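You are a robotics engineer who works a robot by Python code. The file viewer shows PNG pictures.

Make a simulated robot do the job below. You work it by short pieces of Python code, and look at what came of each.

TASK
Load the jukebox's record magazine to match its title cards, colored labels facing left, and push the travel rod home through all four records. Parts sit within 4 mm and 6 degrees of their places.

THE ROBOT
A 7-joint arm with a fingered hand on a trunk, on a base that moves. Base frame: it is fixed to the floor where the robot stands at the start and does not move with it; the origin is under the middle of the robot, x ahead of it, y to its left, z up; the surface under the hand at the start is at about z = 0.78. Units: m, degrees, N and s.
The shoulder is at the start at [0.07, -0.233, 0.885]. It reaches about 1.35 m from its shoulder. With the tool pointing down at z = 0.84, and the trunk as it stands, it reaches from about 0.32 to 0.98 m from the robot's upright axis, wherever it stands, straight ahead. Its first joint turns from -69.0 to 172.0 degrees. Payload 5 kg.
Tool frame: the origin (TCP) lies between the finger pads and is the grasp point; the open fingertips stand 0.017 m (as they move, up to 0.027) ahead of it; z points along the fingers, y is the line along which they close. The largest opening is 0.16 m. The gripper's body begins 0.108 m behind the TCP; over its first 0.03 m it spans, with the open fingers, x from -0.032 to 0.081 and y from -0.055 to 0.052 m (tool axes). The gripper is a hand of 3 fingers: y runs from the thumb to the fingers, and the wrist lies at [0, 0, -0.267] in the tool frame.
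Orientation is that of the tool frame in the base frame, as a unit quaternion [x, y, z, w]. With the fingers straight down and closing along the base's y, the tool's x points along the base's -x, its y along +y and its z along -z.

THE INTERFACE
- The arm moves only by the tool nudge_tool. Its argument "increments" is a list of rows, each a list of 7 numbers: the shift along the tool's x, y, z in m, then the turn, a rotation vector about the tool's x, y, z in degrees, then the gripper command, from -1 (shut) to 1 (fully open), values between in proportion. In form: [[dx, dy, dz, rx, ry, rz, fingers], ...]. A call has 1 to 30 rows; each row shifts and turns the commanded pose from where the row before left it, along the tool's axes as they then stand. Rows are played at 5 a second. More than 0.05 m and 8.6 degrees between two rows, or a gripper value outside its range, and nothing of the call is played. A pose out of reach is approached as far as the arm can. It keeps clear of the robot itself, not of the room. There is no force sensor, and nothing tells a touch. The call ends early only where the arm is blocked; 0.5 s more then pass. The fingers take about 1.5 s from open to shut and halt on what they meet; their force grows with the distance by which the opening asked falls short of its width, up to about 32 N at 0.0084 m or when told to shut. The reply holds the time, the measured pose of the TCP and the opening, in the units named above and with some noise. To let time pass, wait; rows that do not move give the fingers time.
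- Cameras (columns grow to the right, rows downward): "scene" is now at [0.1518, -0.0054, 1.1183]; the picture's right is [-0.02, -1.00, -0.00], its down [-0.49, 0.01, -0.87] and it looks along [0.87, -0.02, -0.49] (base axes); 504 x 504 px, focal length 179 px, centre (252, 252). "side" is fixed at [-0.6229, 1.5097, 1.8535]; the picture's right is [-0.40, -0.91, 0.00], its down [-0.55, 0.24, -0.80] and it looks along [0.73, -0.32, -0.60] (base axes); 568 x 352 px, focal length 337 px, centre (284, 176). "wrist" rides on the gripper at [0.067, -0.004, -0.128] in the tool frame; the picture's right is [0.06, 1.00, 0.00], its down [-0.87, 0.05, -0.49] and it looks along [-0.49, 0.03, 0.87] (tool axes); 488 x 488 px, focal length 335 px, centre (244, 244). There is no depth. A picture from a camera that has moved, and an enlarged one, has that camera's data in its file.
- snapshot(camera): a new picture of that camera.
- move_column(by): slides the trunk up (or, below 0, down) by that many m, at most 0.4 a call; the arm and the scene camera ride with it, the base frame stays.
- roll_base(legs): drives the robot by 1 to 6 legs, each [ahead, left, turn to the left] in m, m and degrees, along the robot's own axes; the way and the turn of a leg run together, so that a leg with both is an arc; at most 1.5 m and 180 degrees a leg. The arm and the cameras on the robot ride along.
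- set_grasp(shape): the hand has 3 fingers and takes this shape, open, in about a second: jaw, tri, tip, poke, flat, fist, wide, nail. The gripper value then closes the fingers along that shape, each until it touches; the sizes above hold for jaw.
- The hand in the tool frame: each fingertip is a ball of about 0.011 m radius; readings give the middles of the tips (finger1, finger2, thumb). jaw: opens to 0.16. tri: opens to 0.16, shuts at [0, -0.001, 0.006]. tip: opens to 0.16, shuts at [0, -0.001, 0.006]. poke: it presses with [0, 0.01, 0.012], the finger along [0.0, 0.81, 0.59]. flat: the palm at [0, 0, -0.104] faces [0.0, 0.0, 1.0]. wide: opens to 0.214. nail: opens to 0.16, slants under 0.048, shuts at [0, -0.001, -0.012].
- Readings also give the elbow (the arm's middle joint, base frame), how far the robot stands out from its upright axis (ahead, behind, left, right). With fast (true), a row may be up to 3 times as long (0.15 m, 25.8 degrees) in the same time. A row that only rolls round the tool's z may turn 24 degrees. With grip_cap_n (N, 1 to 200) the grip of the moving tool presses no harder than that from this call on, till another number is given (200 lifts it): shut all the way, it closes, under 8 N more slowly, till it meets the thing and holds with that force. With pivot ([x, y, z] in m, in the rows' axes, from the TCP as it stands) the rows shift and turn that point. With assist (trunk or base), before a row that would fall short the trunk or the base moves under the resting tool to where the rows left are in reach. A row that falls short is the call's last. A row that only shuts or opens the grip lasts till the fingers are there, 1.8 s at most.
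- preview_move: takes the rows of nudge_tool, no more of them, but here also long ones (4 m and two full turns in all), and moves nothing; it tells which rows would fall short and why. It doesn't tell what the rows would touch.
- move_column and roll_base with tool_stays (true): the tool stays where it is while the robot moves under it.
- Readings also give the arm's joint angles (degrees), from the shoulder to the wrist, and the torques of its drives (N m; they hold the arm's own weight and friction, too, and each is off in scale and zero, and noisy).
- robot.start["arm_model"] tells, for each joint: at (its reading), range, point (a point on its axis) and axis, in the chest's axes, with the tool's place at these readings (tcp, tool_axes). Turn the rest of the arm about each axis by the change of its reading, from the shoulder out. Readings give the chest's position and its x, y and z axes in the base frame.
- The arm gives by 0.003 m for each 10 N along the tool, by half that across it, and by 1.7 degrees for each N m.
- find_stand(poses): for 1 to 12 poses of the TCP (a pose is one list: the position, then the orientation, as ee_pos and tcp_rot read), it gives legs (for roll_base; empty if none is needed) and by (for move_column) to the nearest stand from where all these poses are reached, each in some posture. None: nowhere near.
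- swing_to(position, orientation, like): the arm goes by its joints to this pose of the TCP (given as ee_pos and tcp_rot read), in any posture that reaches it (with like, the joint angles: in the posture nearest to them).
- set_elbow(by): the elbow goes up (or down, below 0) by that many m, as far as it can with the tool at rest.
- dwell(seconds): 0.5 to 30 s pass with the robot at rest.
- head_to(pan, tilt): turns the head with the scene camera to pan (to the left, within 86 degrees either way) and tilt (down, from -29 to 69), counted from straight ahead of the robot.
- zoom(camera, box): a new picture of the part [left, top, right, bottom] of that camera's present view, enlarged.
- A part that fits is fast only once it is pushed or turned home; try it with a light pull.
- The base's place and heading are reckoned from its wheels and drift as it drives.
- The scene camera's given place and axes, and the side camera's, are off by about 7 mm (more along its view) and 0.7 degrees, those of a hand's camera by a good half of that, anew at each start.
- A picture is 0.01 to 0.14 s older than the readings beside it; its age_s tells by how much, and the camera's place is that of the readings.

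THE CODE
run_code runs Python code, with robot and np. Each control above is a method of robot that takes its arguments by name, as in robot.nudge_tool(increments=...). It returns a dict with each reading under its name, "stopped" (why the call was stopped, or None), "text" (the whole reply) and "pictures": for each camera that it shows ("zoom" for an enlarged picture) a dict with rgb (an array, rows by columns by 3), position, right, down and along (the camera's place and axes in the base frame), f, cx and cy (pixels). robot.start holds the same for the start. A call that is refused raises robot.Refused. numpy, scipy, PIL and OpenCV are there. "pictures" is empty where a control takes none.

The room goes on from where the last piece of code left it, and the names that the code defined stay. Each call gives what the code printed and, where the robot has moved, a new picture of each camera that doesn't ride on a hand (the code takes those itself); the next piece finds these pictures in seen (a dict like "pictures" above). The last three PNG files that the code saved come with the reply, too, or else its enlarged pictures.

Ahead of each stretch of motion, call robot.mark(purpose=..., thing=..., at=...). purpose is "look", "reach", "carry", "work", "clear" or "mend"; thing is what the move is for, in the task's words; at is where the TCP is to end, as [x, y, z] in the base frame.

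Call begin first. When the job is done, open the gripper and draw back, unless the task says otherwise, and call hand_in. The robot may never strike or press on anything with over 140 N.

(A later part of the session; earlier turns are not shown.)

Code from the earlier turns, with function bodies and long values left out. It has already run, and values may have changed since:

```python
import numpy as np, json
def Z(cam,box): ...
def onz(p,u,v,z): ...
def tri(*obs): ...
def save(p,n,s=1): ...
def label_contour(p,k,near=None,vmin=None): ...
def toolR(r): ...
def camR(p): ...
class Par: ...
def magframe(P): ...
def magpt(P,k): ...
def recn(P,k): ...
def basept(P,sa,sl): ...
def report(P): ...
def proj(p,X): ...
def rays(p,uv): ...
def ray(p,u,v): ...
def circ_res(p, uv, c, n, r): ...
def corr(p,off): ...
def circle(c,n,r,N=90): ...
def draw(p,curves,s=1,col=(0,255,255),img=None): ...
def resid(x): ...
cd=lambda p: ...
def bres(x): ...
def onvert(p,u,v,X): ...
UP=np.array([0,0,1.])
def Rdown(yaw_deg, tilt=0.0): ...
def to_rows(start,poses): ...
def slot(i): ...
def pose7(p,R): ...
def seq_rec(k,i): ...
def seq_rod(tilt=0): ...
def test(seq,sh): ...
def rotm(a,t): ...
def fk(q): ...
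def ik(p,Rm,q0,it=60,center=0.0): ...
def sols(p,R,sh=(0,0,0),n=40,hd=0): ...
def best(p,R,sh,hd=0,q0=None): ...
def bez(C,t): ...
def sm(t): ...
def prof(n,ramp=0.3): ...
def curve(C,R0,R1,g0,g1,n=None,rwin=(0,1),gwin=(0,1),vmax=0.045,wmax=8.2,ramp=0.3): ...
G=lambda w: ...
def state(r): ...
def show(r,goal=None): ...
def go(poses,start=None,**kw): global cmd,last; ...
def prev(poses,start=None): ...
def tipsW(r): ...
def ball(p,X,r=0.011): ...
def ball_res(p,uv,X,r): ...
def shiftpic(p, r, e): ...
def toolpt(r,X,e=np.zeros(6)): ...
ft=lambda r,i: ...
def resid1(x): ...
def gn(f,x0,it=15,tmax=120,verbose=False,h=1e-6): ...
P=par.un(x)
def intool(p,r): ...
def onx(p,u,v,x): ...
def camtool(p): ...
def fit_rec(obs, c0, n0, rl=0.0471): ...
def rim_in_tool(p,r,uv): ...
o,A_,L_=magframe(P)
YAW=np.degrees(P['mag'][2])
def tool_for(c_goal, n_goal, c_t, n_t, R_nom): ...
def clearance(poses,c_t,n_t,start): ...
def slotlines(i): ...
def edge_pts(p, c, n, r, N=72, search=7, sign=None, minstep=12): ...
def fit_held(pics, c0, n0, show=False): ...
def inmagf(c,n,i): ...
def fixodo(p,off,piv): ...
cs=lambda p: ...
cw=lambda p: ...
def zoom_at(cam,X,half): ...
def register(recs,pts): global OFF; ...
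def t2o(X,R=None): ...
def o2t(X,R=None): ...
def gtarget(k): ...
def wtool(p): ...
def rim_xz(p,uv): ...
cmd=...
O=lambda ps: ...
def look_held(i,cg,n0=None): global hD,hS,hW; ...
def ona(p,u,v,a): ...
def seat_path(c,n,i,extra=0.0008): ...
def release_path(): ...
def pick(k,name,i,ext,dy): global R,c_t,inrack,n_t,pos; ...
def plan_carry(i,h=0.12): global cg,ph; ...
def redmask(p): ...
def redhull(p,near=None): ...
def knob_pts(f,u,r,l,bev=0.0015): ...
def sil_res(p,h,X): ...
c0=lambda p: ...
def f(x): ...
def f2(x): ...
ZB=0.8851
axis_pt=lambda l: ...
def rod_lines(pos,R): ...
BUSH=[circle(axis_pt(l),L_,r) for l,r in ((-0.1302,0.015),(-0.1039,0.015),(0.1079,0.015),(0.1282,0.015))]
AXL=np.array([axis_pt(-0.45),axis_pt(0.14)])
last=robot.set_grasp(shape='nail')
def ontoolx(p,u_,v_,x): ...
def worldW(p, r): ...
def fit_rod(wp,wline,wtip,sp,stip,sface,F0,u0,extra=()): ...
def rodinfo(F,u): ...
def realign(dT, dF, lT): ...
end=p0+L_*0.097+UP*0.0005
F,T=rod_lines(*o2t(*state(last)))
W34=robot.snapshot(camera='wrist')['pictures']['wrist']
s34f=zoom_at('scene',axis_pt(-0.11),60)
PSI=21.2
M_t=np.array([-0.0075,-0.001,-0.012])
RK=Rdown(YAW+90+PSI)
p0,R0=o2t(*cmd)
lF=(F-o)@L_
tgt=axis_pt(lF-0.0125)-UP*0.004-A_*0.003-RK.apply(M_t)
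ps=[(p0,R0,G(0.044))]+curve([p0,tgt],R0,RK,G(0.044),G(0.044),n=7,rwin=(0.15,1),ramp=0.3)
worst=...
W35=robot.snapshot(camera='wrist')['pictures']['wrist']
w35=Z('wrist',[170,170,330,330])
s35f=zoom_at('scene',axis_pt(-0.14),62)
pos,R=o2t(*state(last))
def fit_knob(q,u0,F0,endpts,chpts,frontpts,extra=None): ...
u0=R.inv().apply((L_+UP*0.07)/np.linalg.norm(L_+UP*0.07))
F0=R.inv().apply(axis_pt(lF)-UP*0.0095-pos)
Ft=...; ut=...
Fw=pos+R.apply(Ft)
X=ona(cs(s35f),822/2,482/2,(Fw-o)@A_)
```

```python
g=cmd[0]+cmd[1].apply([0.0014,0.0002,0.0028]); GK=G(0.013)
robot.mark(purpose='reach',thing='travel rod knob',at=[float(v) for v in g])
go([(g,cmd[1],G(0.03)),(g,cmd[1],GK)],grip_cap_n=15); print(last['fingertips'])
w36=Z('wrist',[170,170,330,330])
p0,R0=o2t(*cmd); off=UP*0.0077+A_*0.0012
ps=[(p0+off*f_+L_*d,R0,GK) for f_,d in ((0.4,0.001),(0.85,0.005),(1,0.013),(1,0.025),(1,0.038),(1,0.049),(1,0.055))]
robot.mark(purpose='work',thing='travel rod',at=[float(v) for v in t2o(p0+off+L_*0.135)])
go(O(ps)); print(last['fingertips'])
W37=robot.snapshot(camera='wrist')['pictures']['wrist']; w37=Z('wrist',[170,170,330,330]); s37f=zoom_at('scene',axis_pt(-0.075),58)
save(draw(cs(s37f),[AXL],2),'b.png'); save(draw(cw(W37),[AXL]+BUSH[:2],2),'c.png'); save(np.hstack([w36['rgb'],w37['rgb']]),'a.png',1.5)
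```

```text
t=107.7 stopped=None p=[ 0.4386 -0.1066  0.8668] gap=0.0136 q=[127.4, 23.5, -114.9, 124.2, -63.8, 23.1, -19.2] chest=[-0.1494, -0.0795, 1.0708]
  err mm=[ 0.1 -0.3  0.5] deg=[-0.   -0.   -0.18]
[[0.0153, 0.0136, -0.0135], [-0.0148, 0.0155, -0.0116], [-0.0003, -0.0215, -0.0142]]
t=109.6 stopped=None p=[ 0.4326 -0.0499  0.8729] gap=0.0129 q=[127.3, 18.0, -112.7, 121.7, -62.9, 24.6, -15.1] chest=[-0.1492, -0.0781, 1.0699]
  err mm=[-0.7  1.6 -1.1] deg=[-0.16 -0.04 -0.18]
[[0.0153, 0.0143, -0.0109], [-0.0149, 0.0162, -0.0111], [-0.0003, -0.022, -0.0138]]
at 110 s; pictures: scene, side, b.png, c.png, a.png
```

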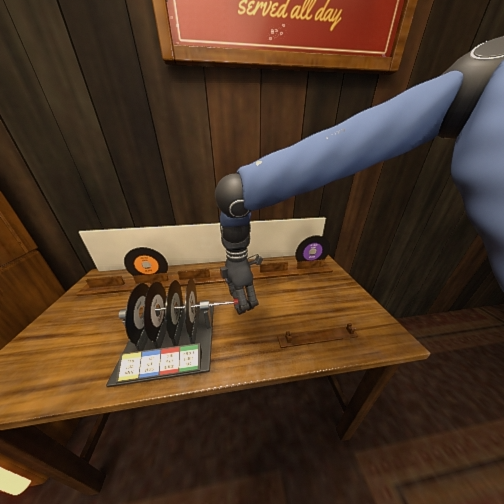

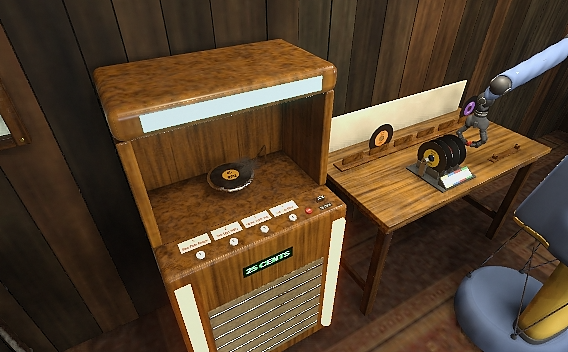

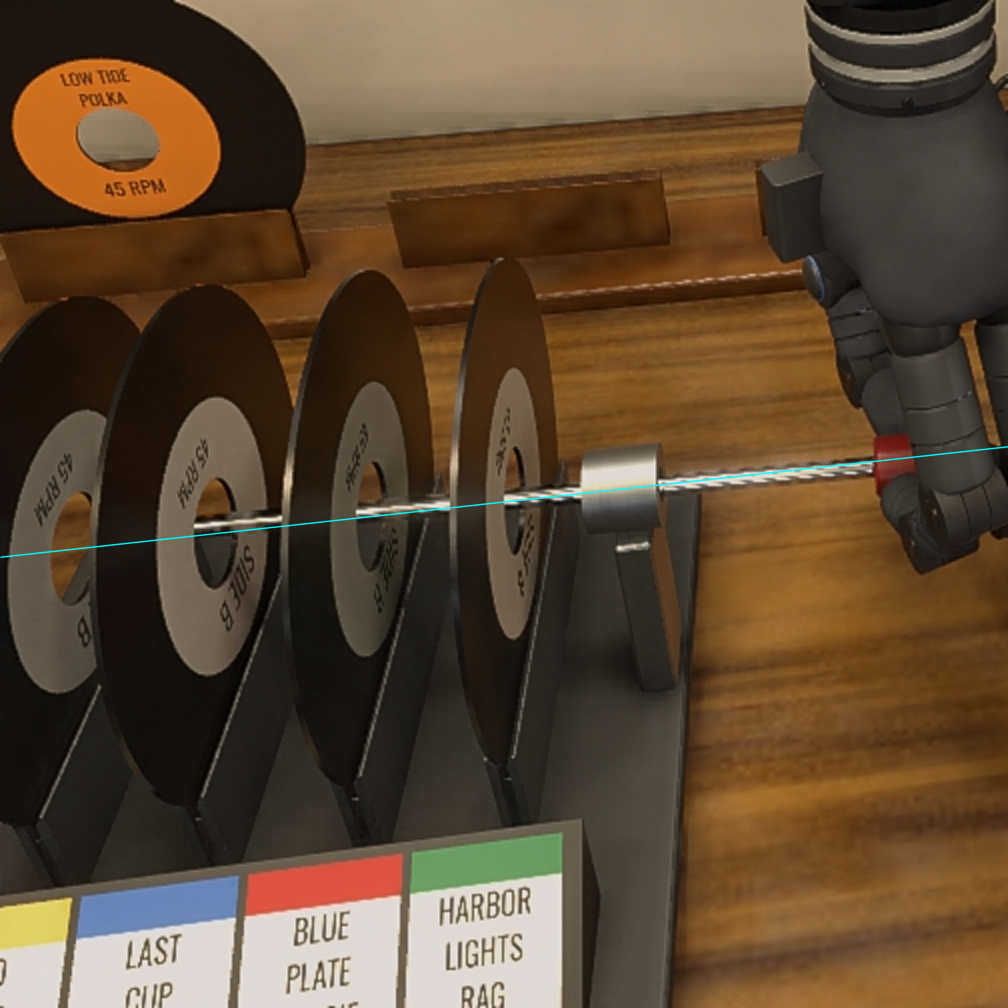

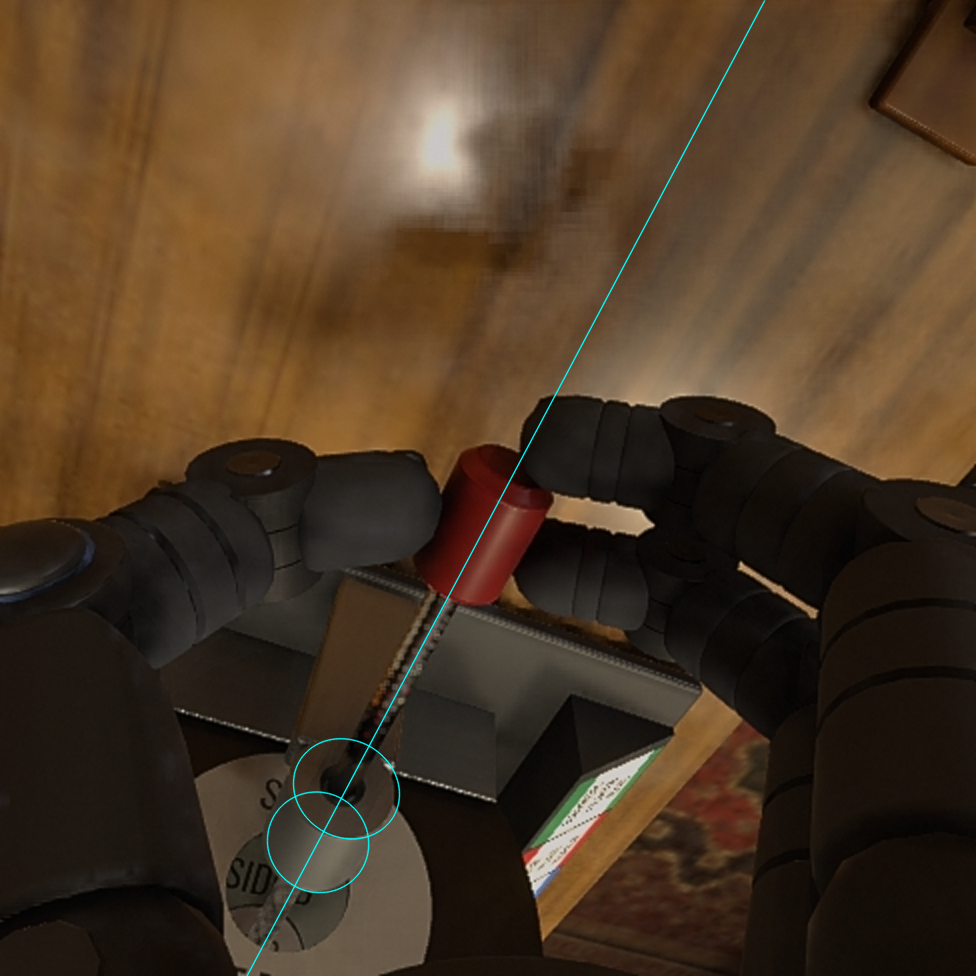

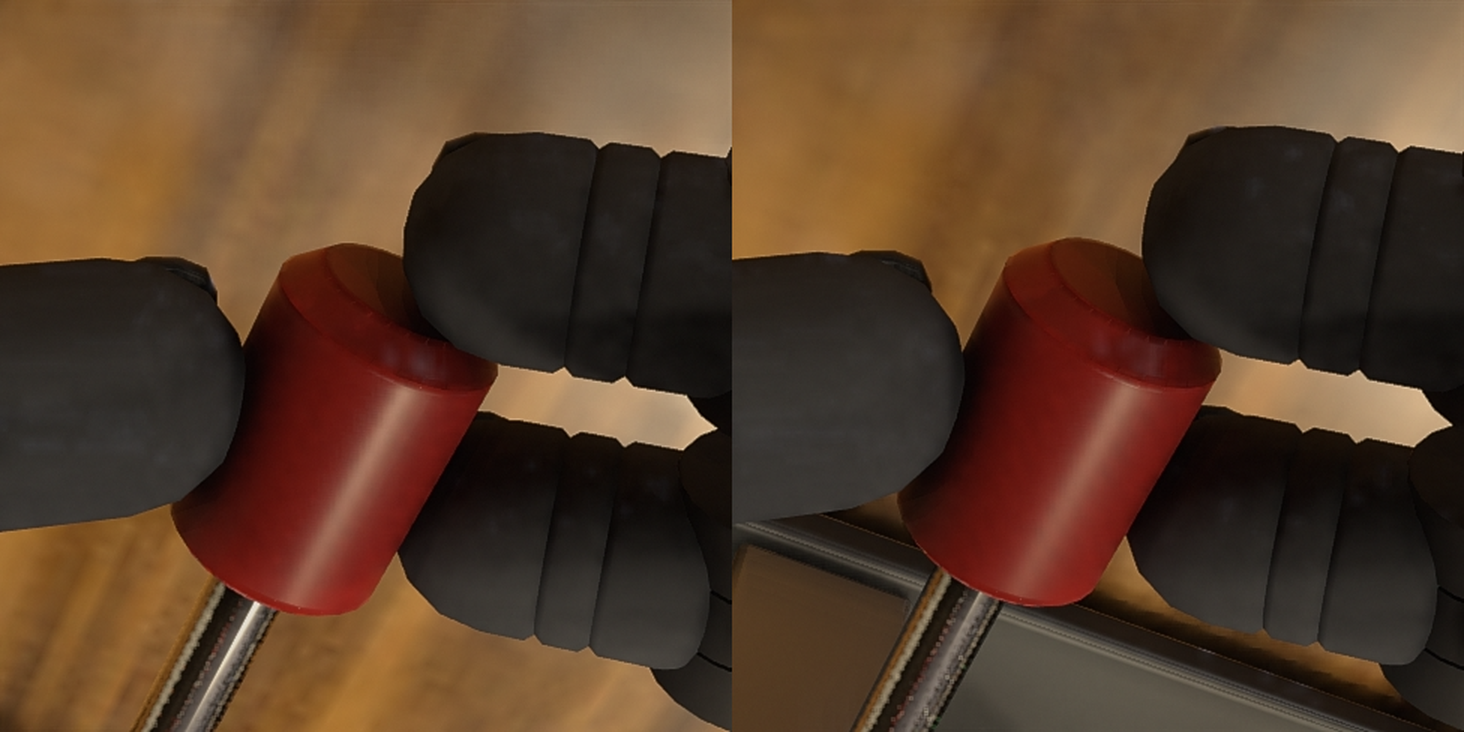

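```python
sa=zoom_at('scene',axis_pt(0.01),16); sb=zoom_at('scene',axis_pt(-0.165),16); wa=Z('wrist',[90,280,260,488-38]); wb=Z('wrist',[95,388,195,488])
save(np.hstack([draw(cs(sa),[AXL],1.5),draw(cs(sb),[AXL],1.5)]),'a.png'); save(draw(cw(wa),[AXL]+BUSH[:2],2),'b.png'); save(draw(cw(wb),[AXL,circle(axis_pt(-0.0778),L_,0.019),circle(axis_pt(-0.0283),L_,0.019)],2),'c.png')
```

```text
at 110 s; pictures: a.png, b.png, c.png
```

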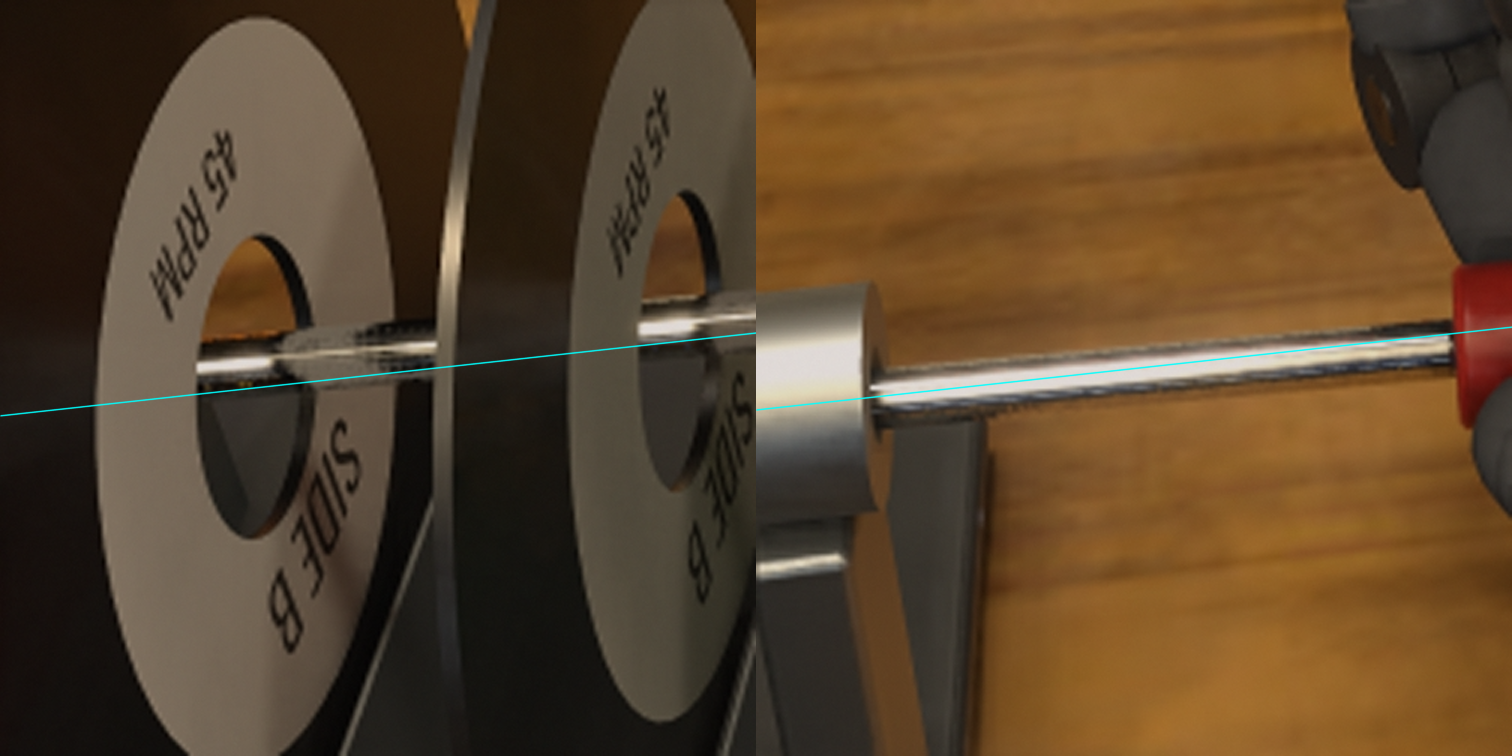

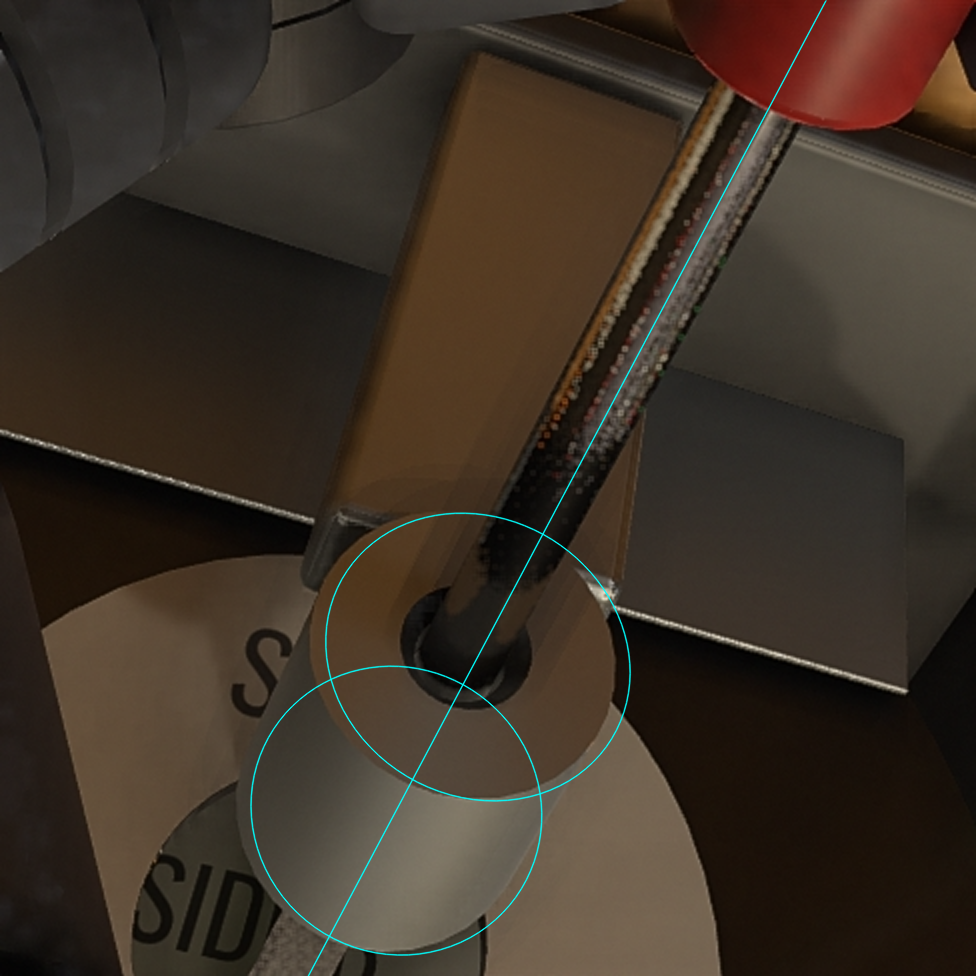

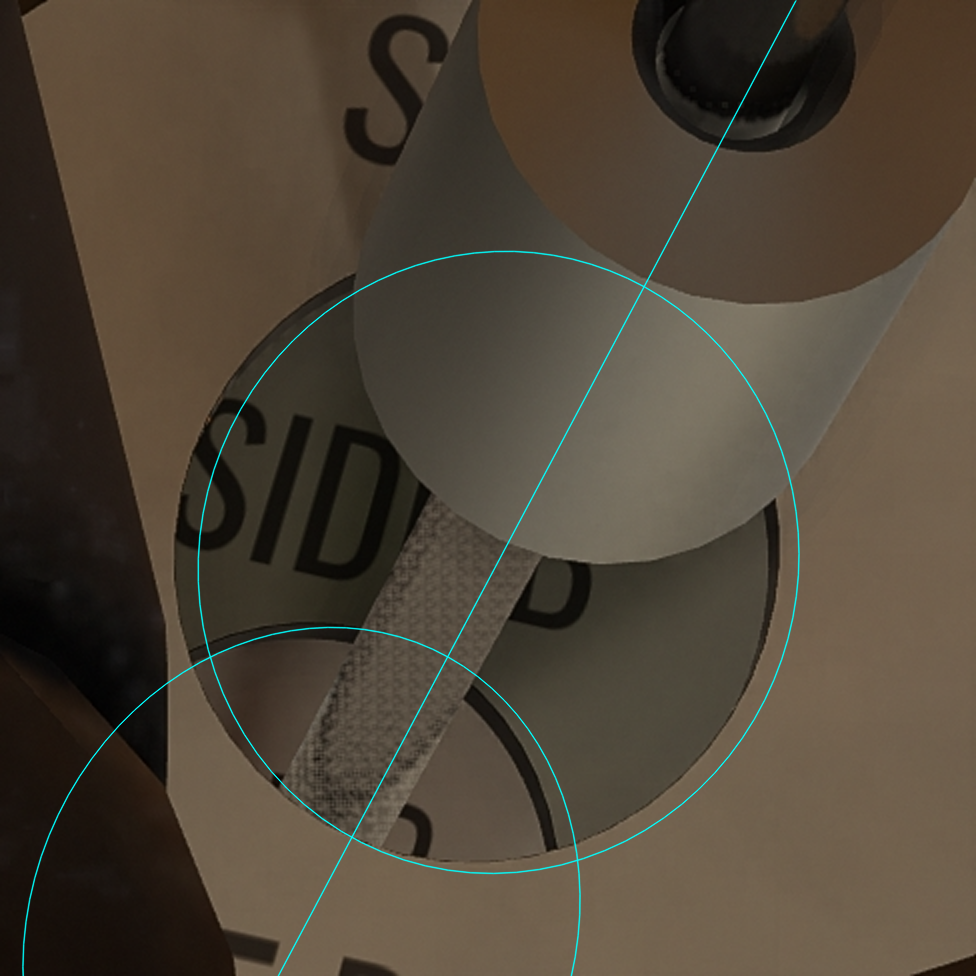

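```python
p0,R0=o2t(*cmd)
ps=[(p0+UP*0.003*f_+L_*d,R0,GK) for f_,d in ((0.5,0.003),(1,0.011),(1,0.022),(1,0.034),(1,0.044),(1,0.052),(1,0.059),(1,0.064),(1,0.067))]
robot.mark(purpose='work',thing='travel rod',at=[float(v) for v in t2o(p0+UP*0.003+L_*0.08)])
go(O(ps)); print(last['fingertips'],last['joint torques'])
w38=Z('wrist',[150,180,330,360]); s38=zoom_at('scene',axis_pt(-0.13),18); d38=zoom_at('side',axis_pt(0.105),16)
save(draw(cs(s38),[AXL],2),'b.png'); save(d38,'c.png',2); save(w38,'a.png',2)
```

```text
t=111.7 stopped=None p=[0.4251 0.017  0.8765] gap=0.0124 q=[126.4, 11.6, -110.0, 118.1, -62.6, 25.7, -11.8] chest=[-0.149, -0.0789, 1.0708]
  err mm=[-0.3  2.  -0.5] deg=[0.06 0.1  0.33]
[[0.0153, 0.0143, -0.0109], [-0.0149, 0.0162, -0.0111], [-0.0006, -0.0232, -0.0124]] [54.34, 6.05, 19.94, -7.51, 0.4, -0.03, 0.04]
at 112 s; pictures: scene, side, b.png, c.png, a.png
```

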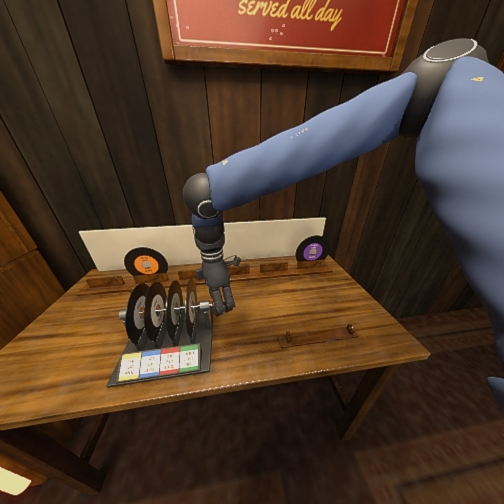

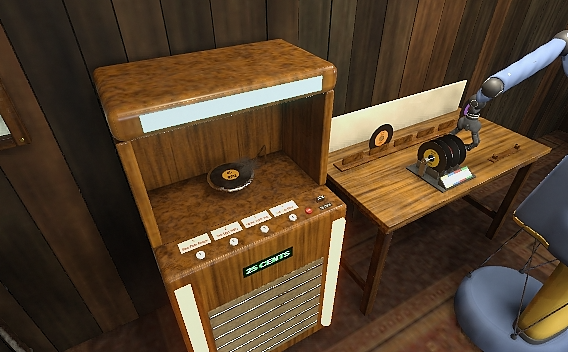

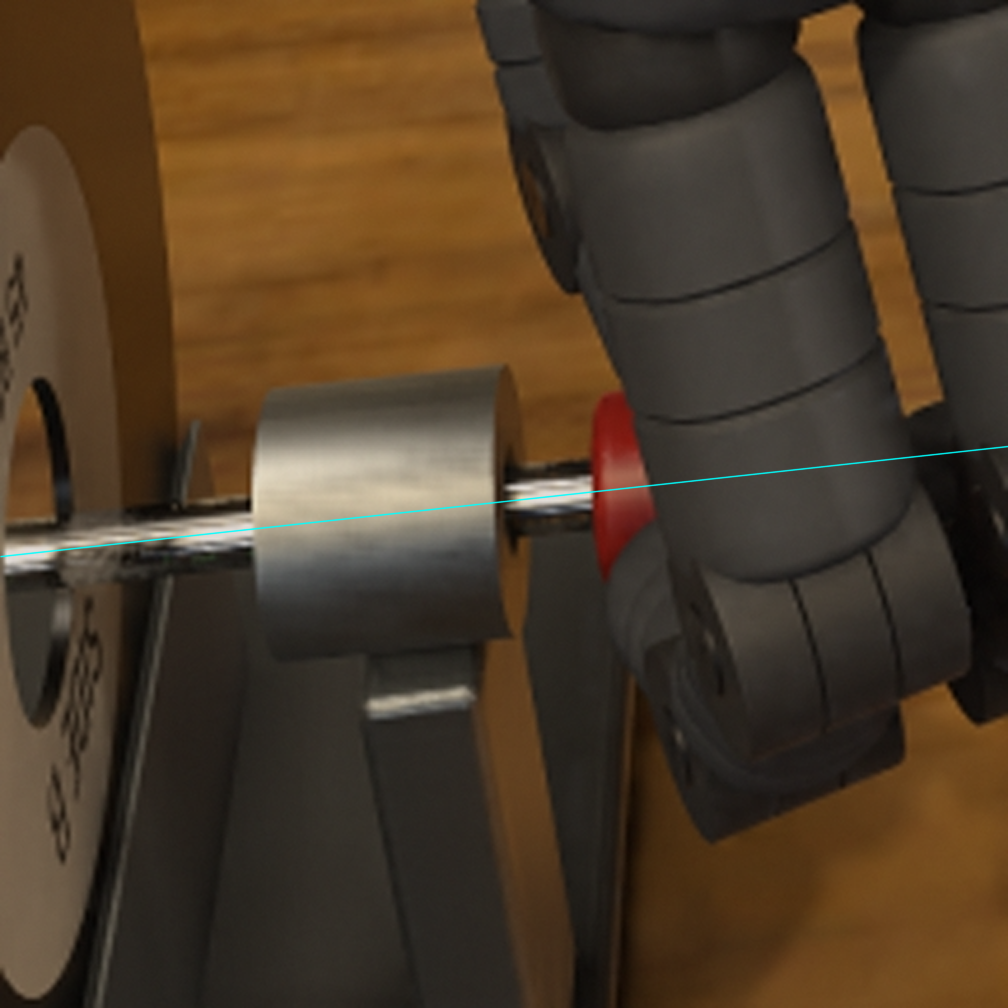

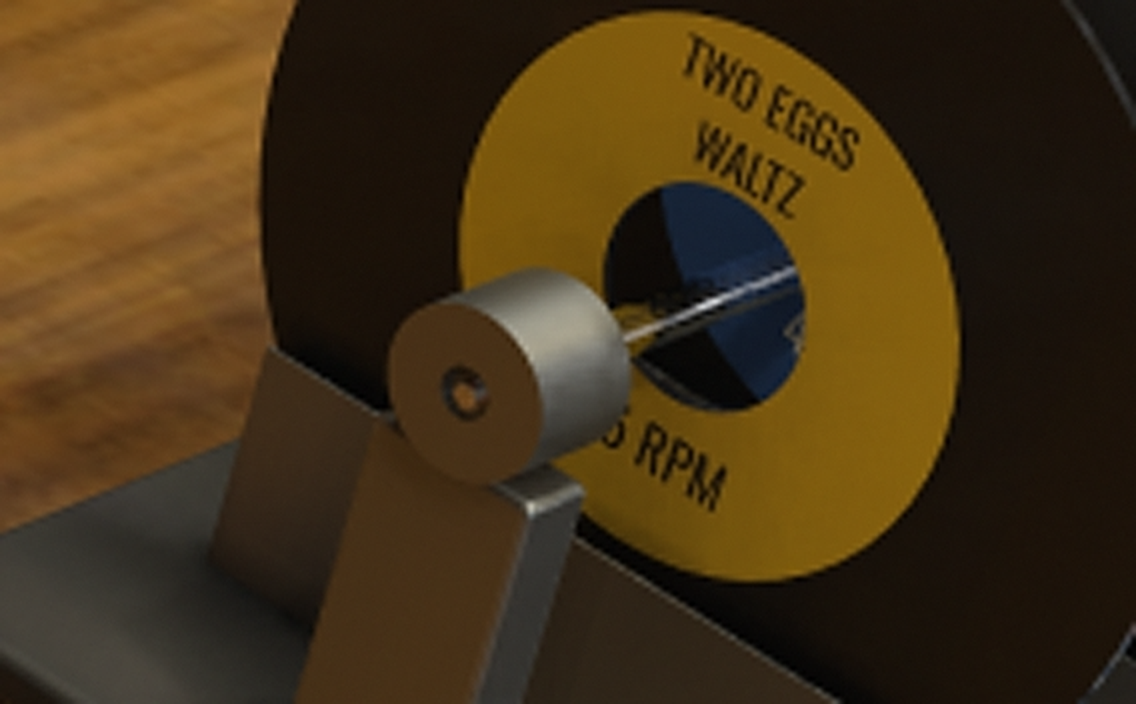

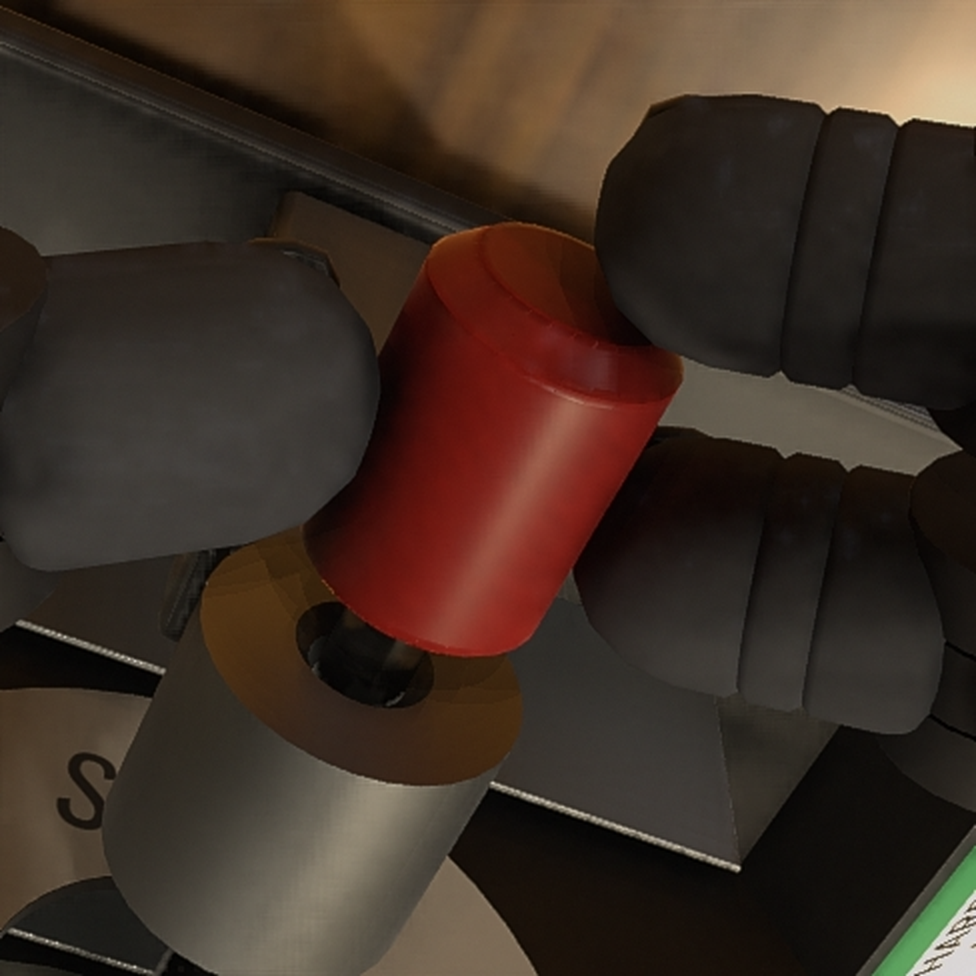

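```python
p0,R0=o2t(*cmd)
ps=[(p0+L_*d,R0,GK) for d in (0.003,0.007,0.010,0.0122)]
robot.mark(purpose='work',thing='travel rod',at=[float(v) for v in t2o(ps[-1][0])])
go(O(ps)); print(last['fingertips'],last['joint torques'])
w39=Z('wrist',[150,180,330,360]); s39=zoom_at('scene',axis_pt(-0.13),18); d39=zoom_at('side',axis_pt(0.105),16)
save(s39,'b.png',2); save(d39,'c.png',2); save(w39,'a.png',2)
```

```text
t=112.8 stopped=None p=[0.4233 0.0283 0.8768] gap=0.0124 q=[126.1, 10.6, -109.6, 117.3, -62.7, 25.8, -11.3] chest=[-0.1491, -0.079, 1.0708]
  err mm=[-0.7  1.1 -0.2] deg=[0.06 0.1  0.23]
[[0.0153, 0.0143, -0.0109], [-0.0149, 0.0162, -0.0111], [-0.0006, -0.0232, -0.0124]] [53.6, 4.32, 20.42, -7.82, 1.42, -0.31, -0.08]
at 113 s; pictures: scene, side, b.png, c.png, a.png
```

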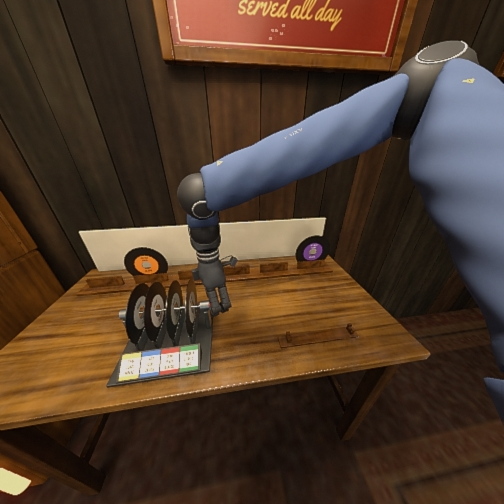

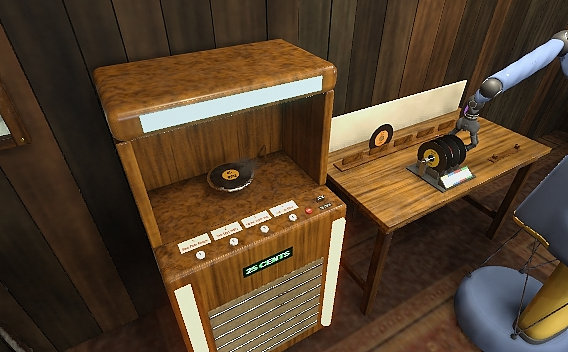

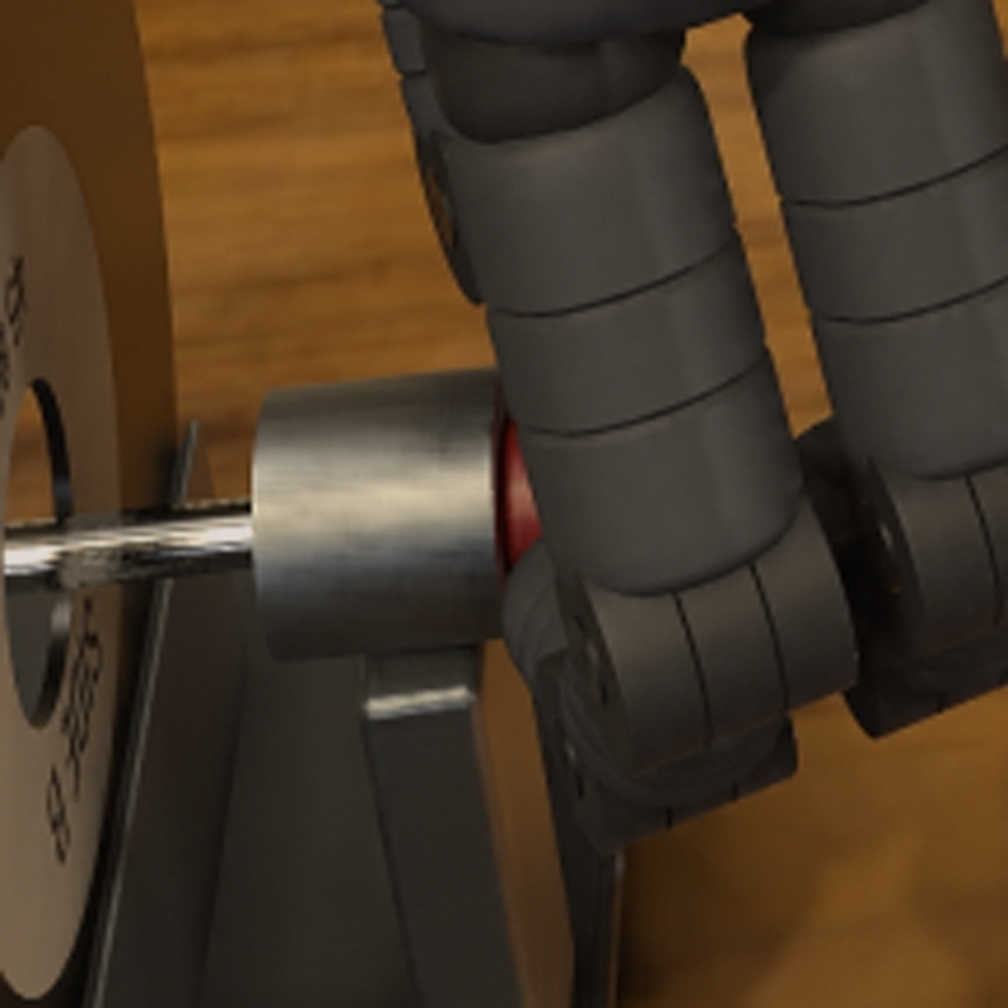

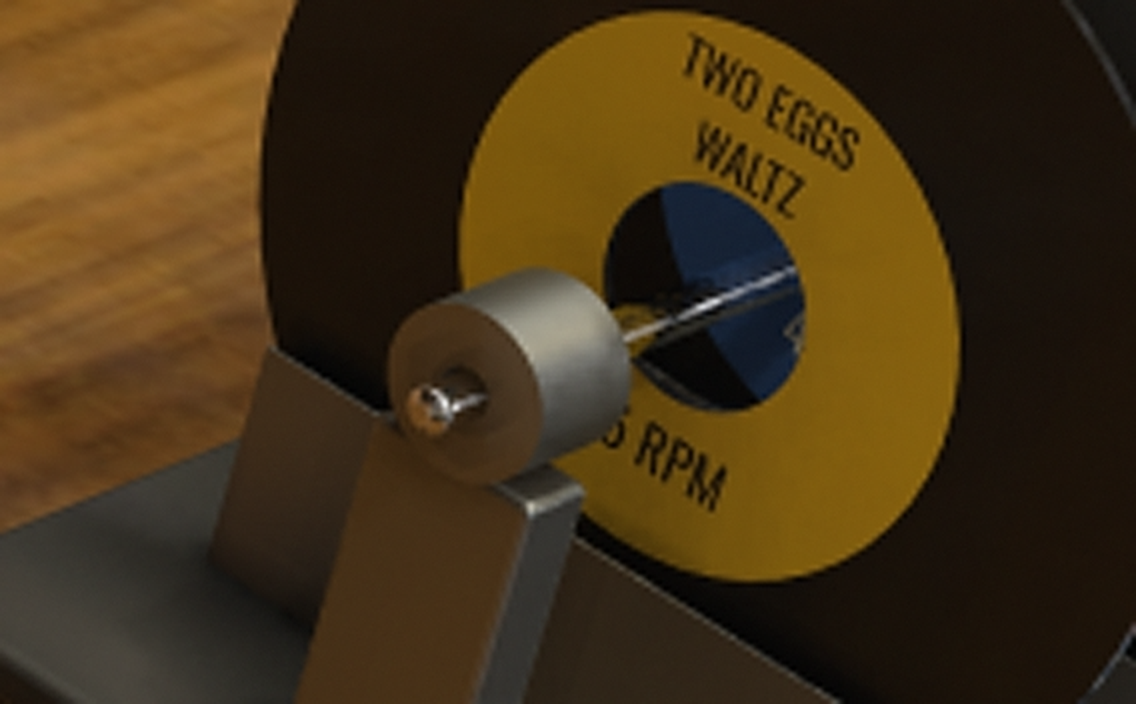

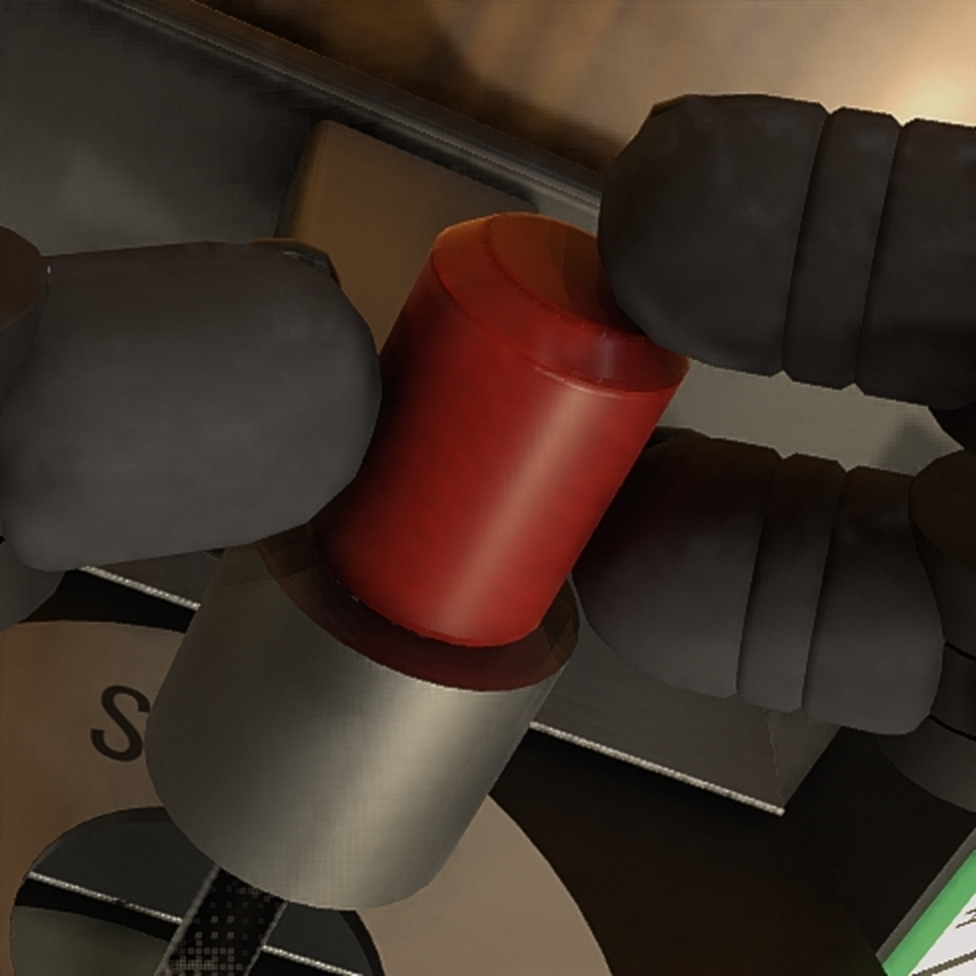

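```python
p0,R0=o2t(*cmd); end=p0-L_*0.12+UP*0.14
ps=[(p0-L_*0.001,R0,G(0.04)),(p0-L_*0.002,R0,G(0.044))]+curve([p0-L_*0.002,p0-L_*0.05+UP*0.03,end],R0,R0,G(0.044),1,n=8,gwin=(0.4,1),ramp=0.4)
print(prev(O(ps)))
robot.mark(purpose='clear',thing='travel rod',at=[float(v) for v in t2o(end)])
go(O(ps),grip_cap_n=200)
sE=zoom_at('scene',axis_pt(-0.02)-A_*0.04,62); dE=zoom_at('side',axis_pt(0.0)-A_*0.03,42); kE=zoom_at('scene',axis_pt(-0.13),16)
for i in (2,3,4):
    h=zoom_at('scene',slot(i),40); c,n,cnt,med,s=fit_held([cs(h)],slot(i),L_); print(i,cnt,round(med,2),inmagf(c,n,i))
h=zoom_at('side',slot(1),46); h2=zoom_at('scene',slot(1),40); c,n,cnt,med,s=fit_held([cd(h),cs(h2)],slot(1)-L_*0.002,L_); print(1,cnt,round(med,2),inmagf(c,n,1))
for k in('orange','purple'):
    h=zoom_at('scene',P['r'+k][:3],30); h2=zoom_at('side',P['r'+k][:3],40); c,n,cnt,med,s=fit_held([cs(h),cd(h2)],P['r'+k][:3]+A_*0.001,-A_); print(k,cnt,np.round((c-P['r'+k][:3]-A_*0.001)*1e3,1))
save(sE,'a.png',2); save(dE,'b.png',2); save(draw(cs(kE),BUSH[:2]+[circle(axis_pt(-0.1302-s_),L_,r_) for s_,r_ in((0.001,.011),(0.0293,.008))],2),'c.png')
```

```text
every row is in reach
t=116.1 stopped=None p=[ 0.4378 -0.0905  1.0155] gap=0.1183 q=[137.4, 23.3, -109.5, 118.3, -69.4, 38.0, -23.6] chest=[-0.1497, -0.0792, 1.073]
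  err mm=[-0.3  1.5 -1.5] deg=[0.16 0.04 0.33]
2 [70] 0.1 centre along 0.7 left 1.3 up -0.6 mm; yaw 0.30 lean -0.85 deg; bottom left -0.0 mm
3 [71] 0.1 centre along 1.1 left -1.7 up -1.0 mm; yaw -0.16 lean 1.60 deg; bottom left 0.7 mm
4 [71] 0.16 centre along 0.9 left -1.7 up -0.9 mm; yaw -0.15 lean 1.35 deg; bottom left 0.4 mm
1 [65, 48] 0.46 centre along 0.2 left -2.5 up -0.2 mm; yaw 0.16 lean 2.19 deg; bottom left 0.9 mm
orange [72, 72] [ 0.1 -0.3  0.1]
purple [72, 44] [-1.2  0.7  0.5]
at 116 s; pictures: scene, side, a.png, b.png, c.png
```

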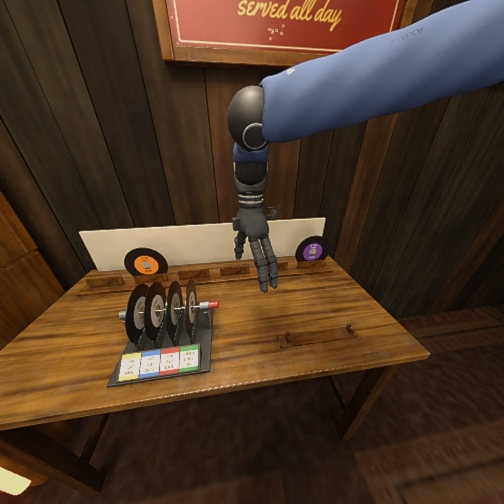

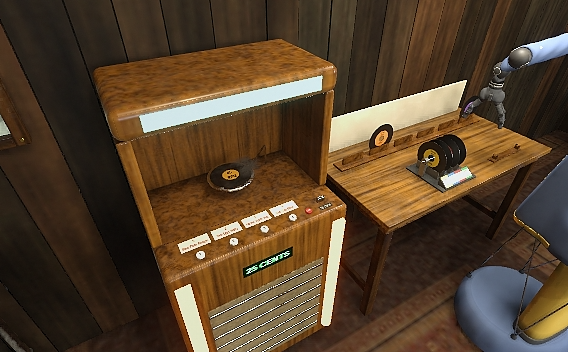

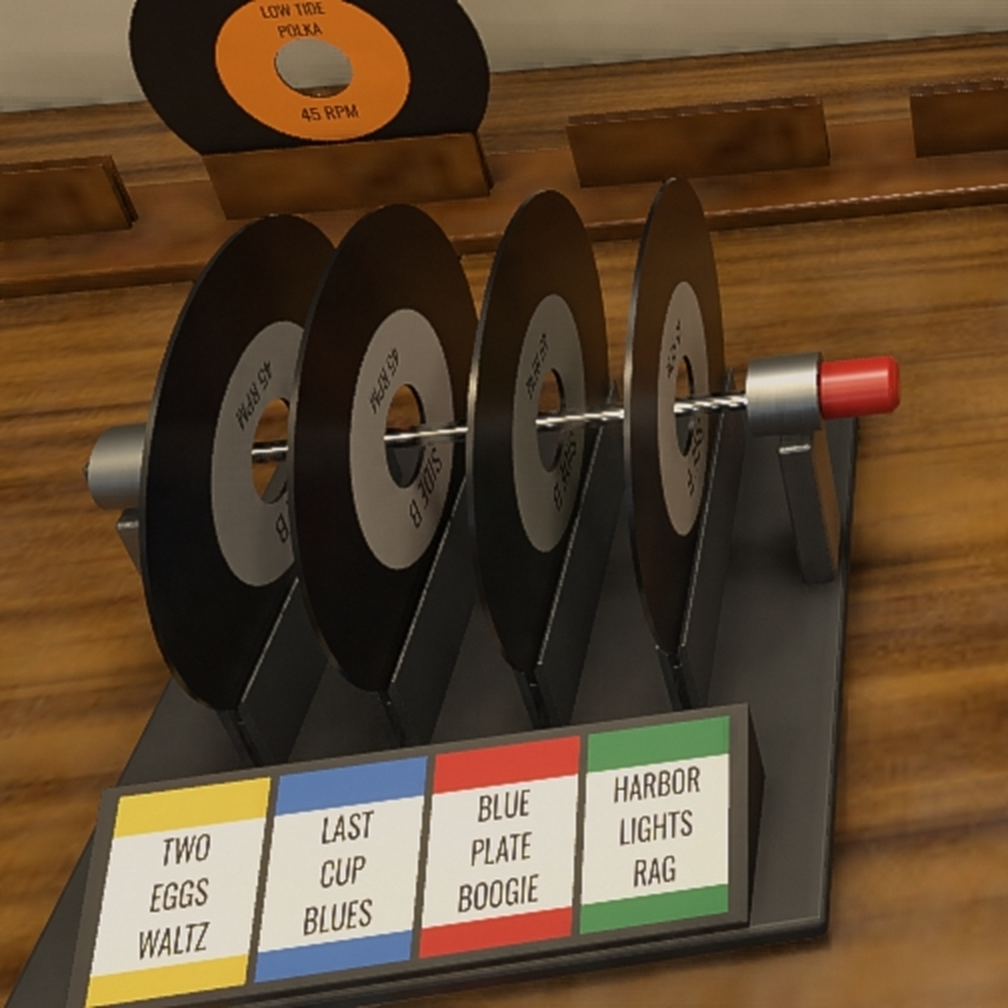

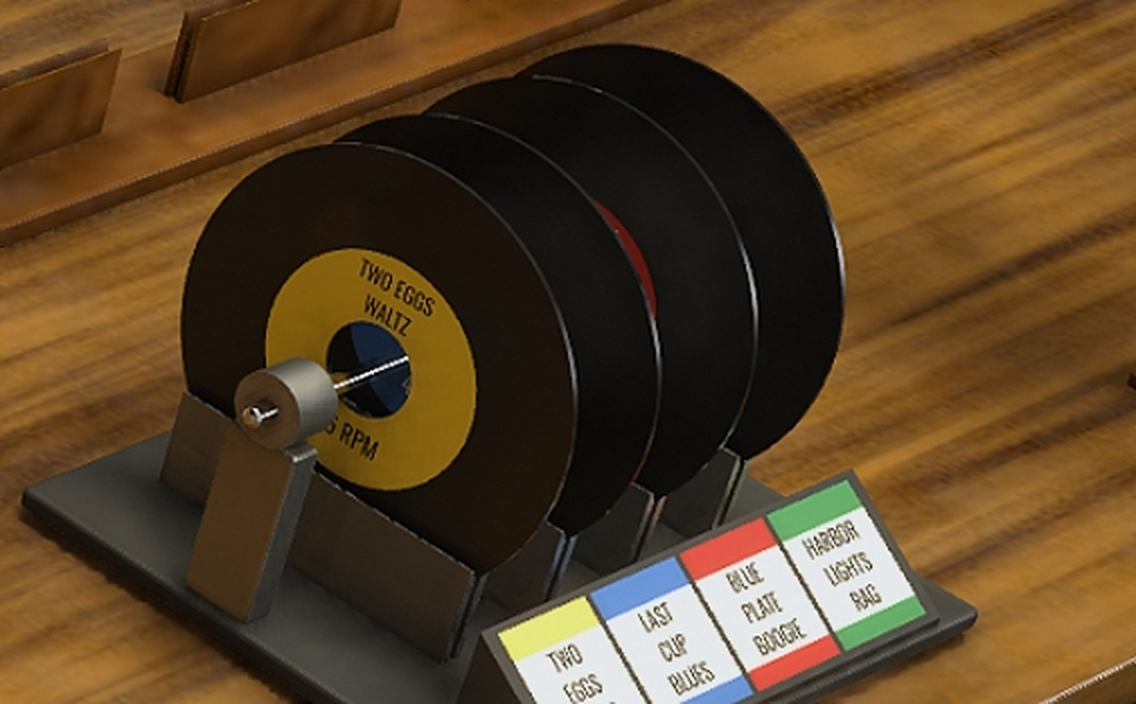

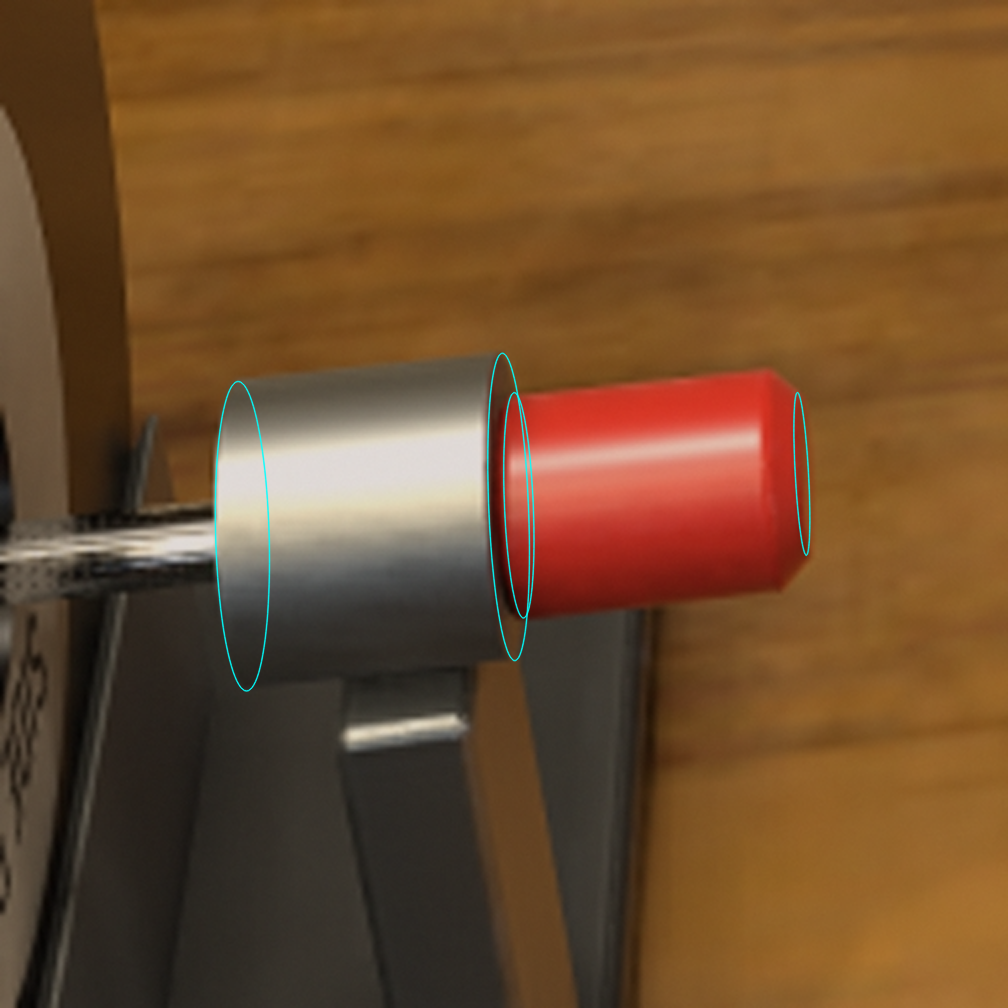

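Request:
hand_in()

```text
Handed in.
```

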